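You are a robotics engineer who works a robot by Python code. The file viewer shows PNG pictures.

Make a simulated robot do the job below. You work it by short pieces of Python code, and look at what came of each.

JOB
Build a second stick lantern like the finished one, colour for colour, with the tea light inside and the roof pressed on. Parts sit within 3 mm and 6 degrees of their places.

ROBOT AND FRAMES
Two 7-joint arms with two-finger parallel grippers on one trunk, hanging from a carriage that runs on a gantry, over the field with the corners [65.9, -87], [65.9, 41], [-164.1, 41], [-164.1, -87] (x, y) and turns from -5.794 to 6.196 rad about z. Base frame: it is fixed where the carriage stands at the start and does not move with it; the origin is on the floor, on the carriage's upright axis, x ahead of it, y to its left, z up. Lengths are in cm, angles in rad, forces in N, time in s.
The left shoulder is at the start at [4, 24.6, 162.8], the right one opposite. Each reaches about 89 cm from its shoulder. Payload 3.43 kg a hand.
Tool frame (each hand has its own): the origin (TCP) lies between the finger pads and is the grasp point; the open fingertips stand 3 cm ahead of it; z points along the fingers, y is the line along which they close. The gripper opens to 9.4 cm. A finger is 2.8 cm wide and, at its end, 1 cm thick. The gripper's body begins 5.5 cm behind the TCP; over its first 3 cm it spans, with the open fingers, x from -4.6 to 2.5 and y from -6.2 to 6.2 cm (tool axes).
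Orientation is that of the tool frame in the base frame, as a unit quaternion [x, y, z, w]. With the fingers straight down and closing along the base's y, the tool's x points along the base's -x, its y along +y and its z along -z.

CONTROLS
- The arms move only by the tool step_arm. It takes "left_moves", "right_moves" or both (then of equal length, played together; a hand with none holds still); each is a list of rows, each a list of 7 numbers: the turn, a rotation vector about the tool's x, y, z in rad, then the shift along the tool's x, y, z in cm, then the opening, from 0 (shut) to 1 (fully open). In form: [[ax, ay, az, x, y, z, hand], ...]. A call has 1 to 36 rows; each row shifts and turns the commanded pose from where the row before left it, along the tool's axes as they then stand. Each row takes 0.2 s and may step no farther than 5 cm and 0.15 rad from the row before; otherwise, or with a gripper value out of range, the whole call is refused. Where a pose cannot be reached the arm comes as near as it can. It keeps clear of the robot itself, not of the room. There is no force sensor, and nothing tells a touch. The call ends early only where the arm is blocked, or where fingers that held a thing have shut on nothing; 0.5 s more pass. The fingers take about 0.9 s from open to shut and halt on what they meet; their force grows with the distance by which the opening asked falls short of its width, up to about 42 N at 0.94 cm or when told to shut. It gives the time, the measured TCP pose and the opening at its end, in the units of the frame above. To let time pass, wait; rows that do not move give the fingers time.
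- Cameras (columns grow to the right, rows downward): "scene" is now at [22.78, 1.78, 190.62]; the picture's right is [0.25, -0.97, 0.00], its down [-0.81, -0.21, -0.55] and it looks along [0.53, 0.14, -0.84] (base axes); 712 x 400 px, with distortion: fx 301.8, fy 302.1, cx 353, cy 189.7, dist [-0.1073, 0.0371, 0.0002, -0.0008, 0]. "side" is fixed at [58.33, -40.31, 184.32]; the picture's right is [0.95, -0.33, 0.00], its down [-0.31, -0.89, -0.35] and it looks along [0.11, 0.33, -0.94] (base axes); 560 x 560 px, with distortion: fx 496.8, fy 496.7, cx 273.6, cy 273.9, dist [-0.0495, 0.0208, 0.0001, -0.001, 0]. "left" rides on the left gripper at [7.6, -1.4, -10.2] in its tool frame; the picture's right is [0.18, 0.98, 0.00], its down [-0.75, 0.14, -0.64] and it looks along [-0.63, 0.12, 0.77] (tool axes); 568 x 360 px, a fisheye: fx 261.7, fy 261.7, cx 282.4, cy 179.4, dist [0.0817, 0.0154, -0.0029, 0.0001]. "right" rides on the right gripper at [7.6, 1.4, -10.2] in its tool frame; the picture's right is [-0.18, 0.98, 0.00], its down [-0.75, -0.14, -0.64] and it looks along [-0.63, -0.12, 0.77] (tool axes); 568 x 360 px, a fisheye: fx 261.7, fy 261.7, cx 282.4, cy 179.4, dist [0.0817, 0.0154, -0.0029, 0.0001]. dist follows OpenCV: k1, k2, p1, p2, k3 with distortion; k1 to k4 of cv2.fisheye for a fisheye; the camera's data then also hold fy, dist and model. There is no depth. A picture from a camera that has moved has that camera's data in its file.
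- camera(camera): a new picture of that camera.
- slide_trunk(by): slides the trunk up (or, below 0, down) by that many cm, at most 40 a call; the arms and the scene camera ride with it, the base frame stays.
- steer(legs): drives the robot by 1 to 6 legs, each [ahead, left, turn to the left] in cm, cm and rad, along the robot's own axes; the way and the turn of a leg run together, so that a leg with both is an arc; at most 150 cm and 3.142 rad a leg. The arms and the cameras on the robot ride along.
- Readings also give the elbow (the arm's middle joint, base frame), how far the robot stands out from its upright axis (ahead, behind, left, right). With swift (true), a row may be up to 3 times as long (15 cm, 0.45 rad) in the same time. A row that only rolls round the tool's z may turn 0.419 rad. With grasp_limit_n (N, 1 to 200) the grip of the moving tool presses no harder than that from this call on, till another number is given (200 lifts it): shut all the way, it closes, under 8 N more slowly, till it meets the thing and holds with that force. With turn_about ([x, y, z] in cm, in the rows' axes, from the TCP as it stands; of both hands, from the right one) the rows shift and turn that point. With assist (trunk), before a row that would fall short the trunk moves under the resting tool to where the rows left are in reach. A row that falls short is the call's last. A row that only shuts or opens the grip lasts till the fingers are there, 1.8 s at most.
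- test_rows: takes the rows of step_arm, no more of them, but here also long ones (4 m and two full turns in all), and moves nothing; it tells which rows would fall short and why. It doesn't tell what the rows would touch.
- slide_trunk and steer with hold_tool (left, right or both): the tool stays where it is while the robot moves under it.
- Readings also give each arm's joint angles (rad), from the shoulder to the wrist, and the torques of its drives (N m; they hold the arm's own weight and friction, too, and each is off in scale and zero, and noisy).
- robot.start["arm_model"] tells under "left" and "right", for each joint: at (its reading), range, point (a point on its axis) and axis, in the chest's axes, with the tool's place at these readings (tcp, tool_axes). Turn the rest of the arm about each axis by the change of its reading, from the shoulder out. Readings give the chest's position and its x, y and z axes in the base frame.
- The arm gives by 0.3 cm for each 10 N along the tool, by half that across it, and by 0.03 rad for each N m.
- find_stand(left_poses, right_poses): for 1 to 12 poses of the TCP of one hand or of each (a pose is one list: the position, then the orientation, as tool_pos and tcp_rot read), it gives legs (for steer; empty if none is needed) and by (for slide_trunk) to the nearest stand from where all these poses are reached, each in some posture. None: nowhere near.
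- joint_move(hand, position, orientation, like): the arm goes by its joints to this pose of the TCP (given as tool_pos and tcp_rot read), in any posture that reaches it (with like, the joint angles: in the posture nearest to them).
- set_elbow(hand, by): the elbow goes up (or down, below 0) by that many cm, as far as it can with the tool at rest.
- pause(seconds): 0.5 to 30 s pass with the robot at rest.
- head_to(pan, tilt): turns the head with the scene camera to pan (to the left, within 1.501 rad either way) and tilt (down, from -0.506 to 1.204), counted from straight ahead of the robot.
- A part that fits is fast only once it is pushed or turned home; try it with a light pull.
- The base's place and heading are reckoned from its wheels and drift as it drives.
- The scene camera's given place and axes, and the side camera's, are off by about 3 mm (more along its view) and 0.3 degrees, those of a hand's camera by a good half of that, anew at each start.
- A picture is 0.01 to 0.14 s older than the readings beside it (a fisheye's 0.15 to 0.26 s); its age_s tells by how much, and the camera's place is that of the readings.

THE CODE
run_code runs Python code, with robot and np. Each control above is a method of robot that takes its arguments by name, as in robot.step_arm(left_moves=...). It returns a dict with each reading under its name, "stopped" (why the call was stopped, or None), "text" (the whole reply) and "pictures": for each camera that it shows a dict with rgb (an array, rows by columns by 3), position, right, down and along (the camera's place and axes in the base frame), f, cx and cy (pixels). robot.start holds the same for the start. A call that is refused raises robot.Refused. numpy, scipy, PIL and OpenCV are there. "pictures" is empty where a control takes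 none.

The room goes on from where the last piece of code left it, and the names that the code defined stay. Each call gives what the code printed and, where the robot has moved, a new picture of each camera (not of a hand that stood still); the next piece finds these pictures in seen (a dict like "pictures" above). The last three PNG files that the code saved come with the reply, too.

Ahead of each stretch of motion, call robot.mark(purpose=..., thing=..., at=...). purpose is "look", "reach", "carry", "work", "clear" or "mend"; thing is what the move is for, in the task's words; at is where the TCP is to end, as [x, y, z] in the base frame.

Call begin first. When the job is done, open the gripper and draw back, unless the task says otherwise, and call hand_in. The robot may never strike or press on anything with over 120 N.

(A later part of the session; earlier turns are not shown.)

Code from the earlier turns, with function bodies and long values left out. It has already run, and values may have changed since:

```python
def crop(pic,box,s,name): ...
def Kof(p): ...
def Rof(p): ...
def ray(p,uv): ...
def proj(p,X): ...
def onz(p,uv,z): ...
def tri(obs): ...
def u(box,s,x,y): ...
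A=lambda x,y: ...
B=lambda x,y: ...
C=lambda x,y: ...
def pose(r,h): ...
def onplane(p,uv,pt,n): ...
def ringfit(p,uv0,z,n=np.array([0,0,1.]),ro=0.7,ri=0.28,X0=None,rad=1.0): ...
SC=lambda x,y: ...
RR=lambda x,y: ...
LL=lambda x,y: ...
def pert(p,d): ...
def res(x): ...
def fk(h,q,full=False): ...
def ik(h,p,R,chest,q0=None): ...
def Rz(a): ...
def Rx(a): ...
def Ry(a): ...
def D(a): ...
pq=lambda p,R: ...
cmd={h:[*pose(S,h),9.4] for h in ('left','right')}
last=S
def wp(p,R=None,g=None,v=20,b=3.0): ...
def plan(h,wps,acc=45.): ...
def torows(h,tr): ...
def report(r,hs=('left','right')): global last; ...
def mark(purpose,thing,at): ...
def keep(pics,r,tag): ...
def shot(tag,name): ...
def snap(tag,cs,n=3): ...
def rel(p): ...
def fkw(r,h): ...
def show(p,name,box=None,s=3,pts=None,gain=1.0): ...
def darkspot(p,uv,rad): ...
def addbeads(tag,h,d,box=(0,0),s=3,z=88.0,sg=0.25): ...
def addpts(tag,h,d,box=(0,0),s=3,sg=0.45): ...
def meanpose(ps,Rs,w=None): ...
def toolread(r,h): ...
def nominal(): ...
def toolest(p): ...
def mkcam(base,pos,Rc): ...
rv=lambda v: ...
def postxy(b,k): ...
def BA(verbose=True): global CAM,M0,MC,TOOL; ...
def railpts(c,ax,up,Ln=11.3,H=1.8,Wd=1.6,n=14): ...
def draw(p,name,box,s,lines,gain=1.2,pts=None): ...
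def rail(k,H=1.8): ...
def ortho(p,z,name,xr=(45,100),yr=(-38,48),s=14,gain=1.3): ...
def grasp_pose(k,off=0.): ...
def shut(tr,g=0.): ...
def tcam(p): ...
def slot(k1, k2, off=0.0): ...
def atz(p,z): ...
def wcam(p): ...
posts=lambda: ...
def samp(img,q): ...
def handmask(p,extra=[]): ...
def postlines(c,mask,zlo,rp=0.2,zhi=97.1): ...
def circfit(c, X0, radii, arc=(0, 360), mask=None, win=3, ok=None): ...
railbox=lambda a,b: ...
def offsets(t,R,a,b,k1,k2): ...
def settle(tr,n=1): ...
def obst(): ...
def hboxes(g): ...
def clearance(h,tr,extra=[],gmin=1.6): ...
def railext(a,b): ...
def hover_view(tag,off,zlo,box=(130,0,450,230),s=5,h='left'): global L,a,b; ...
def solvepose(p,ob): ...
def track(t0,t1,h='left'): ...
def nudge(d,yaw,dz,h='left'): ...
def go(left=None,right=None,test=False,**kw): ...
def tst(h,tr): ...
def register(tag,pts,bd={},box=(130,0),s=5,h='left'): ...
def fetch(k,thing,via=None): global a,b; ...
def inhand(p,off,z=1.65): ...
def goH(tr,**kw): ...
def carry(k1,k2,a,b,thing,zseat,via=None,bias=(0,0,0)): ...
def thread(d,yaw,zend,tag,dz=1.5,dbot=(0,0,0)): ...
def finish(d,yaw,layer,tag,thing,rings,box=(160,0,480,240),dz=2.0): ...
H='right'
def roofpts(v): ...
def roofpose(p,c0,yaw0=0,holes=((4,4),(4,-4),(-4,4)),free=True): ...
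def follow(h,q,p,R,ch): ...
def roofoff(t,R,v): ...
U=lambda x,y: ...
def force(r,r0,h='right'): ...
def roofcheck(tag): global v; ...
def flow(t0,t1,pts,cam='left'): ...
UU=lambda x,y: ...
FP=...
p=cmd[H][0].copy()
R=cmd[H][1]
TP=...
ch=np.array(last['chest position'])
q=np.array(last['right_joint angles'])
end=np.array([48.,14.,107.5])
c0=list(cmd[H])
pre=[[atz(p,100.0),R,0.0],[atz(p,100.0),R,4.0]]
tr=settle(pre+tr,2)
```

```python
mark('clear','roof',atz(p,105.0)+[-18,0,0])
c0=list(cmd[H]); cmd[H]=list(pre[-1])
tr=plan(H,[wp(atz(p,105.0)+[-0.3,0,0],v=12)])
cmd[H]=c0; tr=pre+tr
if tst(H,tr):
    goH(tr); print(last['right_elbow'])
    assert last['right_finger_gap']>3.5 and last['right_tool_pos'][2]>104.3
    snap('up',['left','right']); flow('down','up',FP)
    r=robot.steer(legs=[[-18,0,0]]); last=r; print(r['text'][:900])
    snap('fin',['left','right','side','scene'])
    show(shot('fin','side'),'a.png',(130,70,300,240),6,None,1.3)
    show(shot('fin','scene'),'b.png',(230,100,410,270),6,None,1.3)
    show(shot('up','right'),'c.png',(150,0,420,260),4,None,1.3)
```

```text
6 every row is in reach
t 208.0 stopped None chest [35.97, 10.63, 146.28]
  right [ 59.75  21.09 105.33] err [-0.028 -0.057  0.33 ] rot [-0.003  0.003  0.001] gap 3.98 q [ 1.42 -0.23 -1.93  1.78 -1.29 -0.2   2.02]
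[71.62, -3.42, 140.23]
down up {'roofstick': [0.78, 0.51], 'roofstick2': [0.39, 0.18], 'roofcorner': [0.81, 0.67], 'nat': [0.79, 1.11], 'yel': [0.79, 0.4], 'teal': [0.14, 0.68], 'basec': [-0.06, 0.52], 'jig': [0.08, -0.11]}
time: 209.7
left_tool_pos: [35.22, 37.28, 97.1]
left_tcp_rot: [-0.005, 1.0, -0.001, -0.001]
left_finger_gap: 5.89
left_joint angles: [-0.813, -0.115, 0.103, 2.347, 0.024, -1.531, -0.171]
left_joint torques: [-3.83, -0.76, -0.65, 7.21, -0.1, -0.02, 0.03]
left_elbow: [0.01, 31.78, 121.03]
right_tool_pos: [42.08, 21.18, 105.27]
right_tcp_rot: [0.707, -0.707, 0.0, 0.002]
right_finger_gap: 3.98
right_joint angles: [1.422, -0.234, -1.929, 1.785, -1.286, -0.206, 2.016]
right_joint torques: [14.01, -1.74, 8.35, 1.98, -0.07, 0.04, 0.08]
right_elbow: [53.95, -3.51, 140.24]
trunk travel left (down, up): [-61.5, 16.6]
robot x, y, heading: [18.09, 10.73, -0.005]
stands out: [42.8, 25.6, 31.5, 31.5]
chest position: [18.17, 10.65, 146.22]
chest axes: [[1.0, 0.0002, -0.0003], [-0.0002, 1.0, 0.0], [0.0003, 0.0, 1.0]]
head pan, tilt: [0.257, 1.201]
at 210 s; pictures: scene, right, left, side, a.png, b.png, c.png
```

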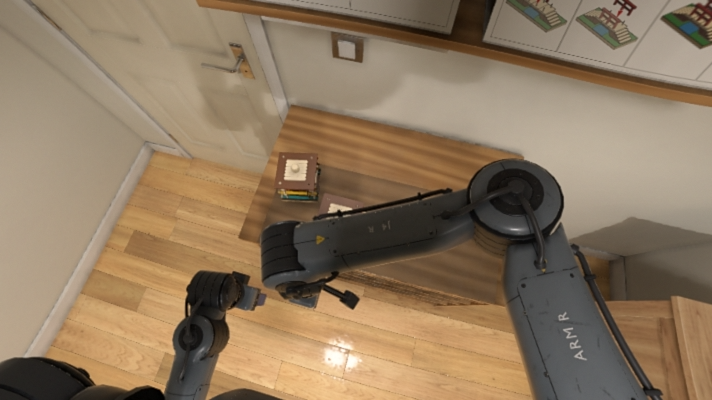

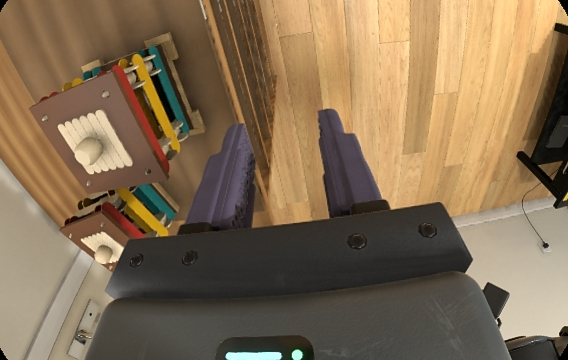

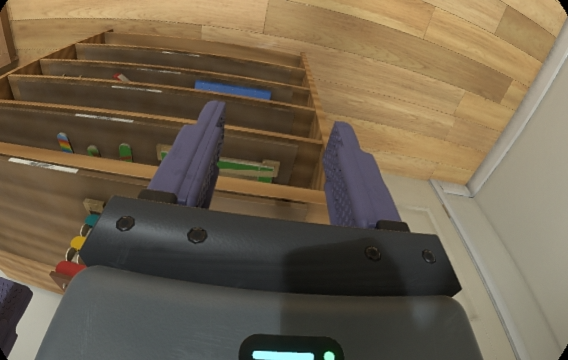

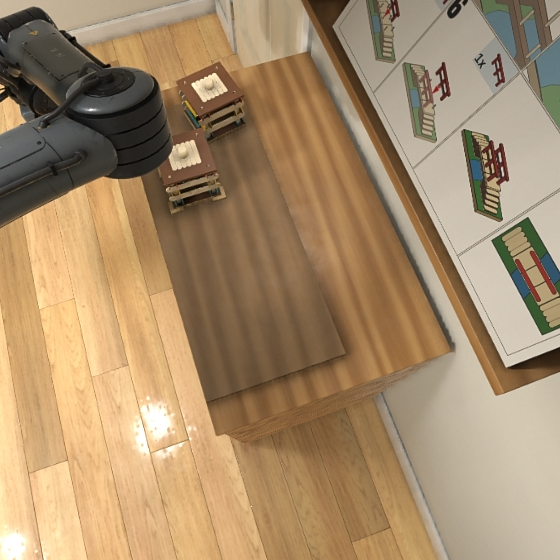

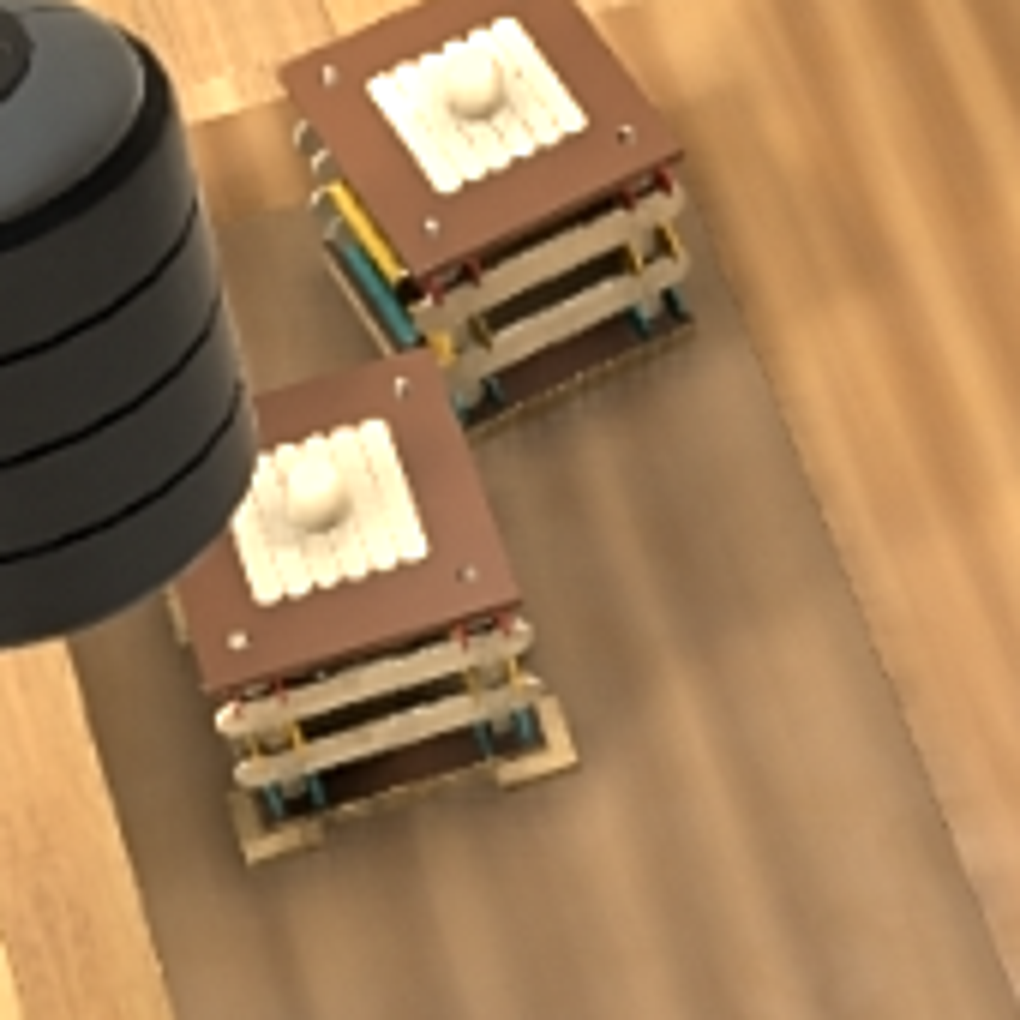

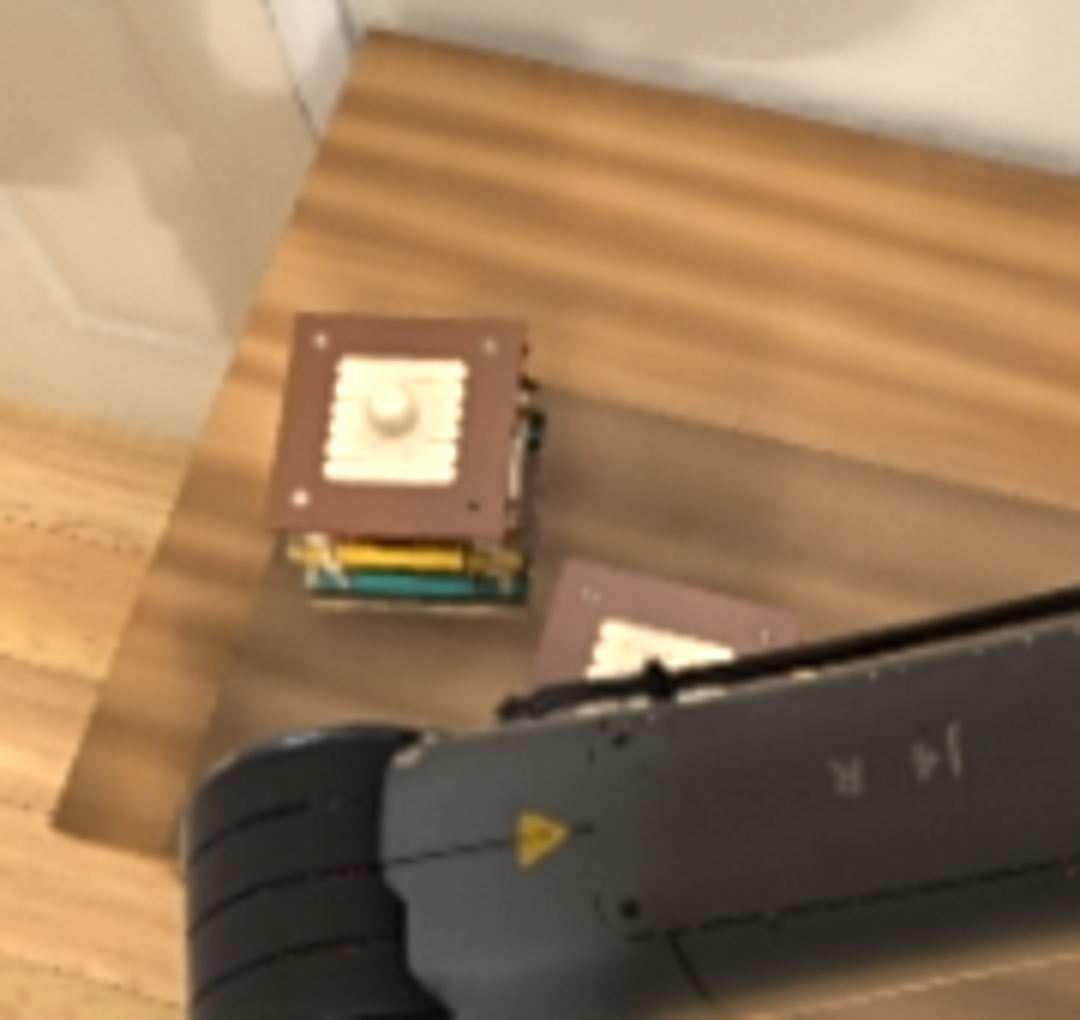

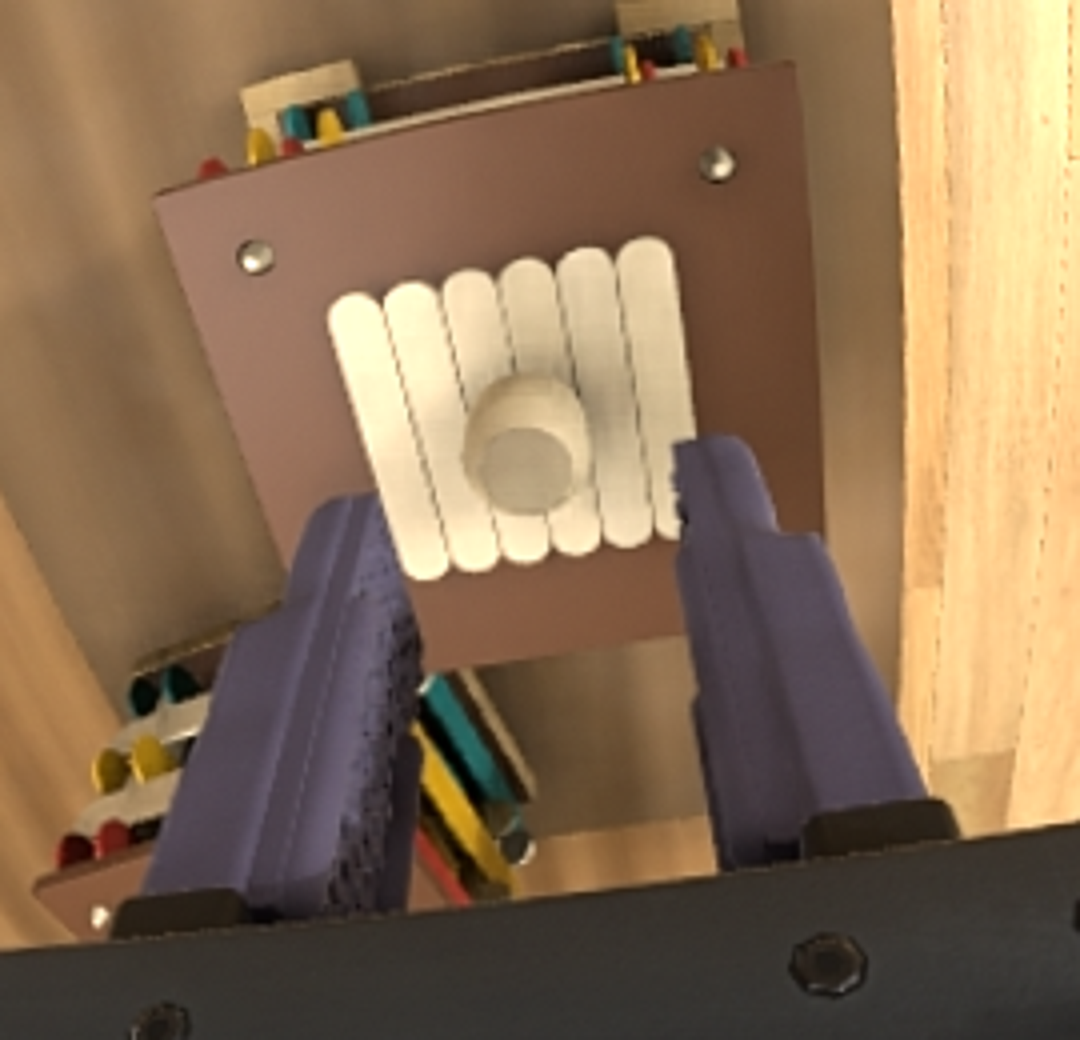

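```python
show(shot('fin','right'),'a.png',(20,20,220,280),5,None,1.4)
```

```text
at 210 s; pictures: a.png
```

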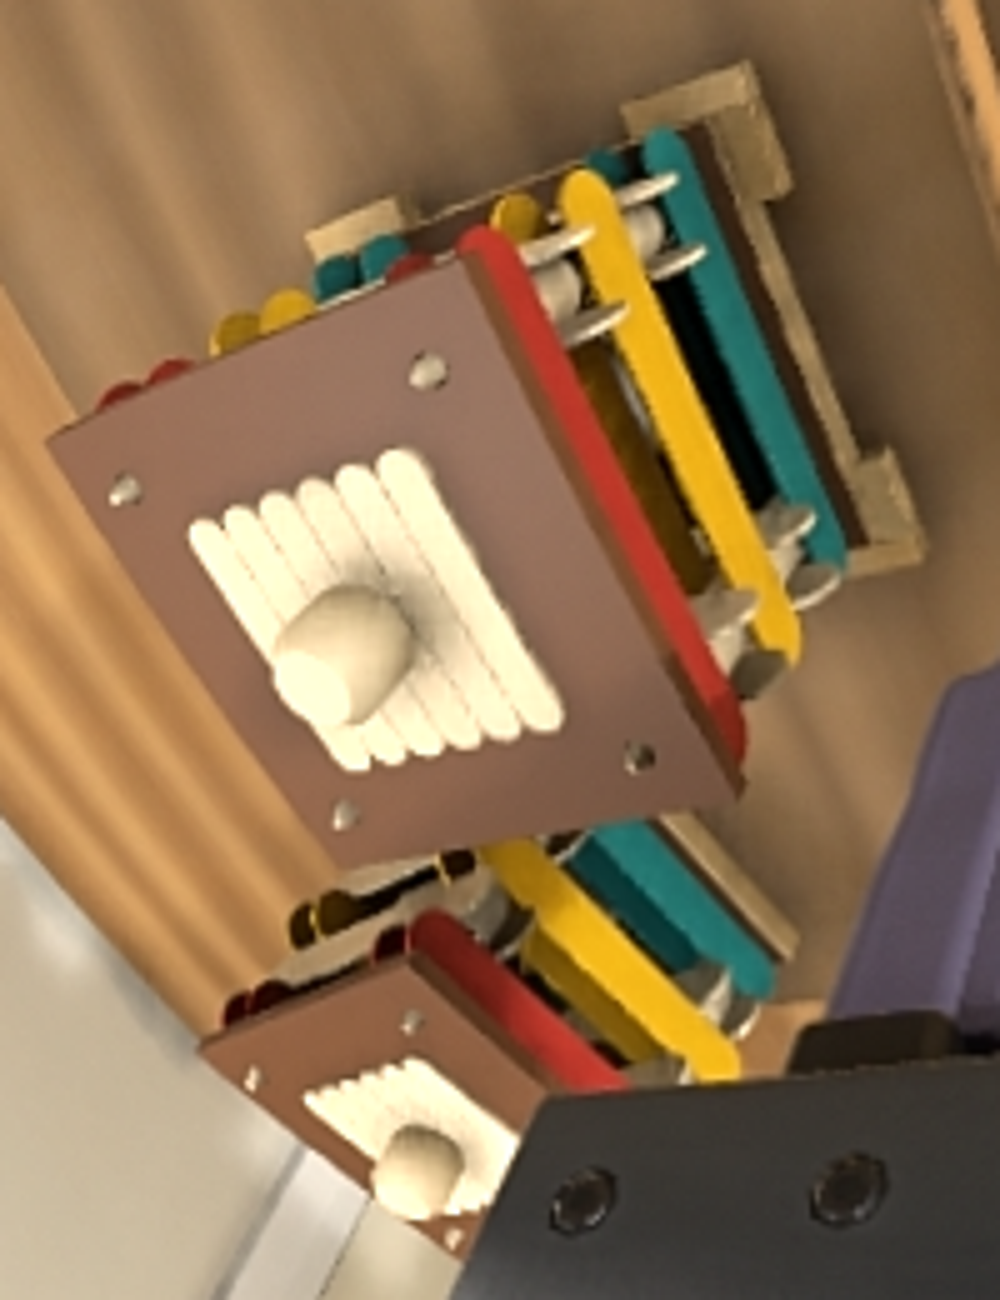

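Request:
hand_in()

```text
Handed in.
```

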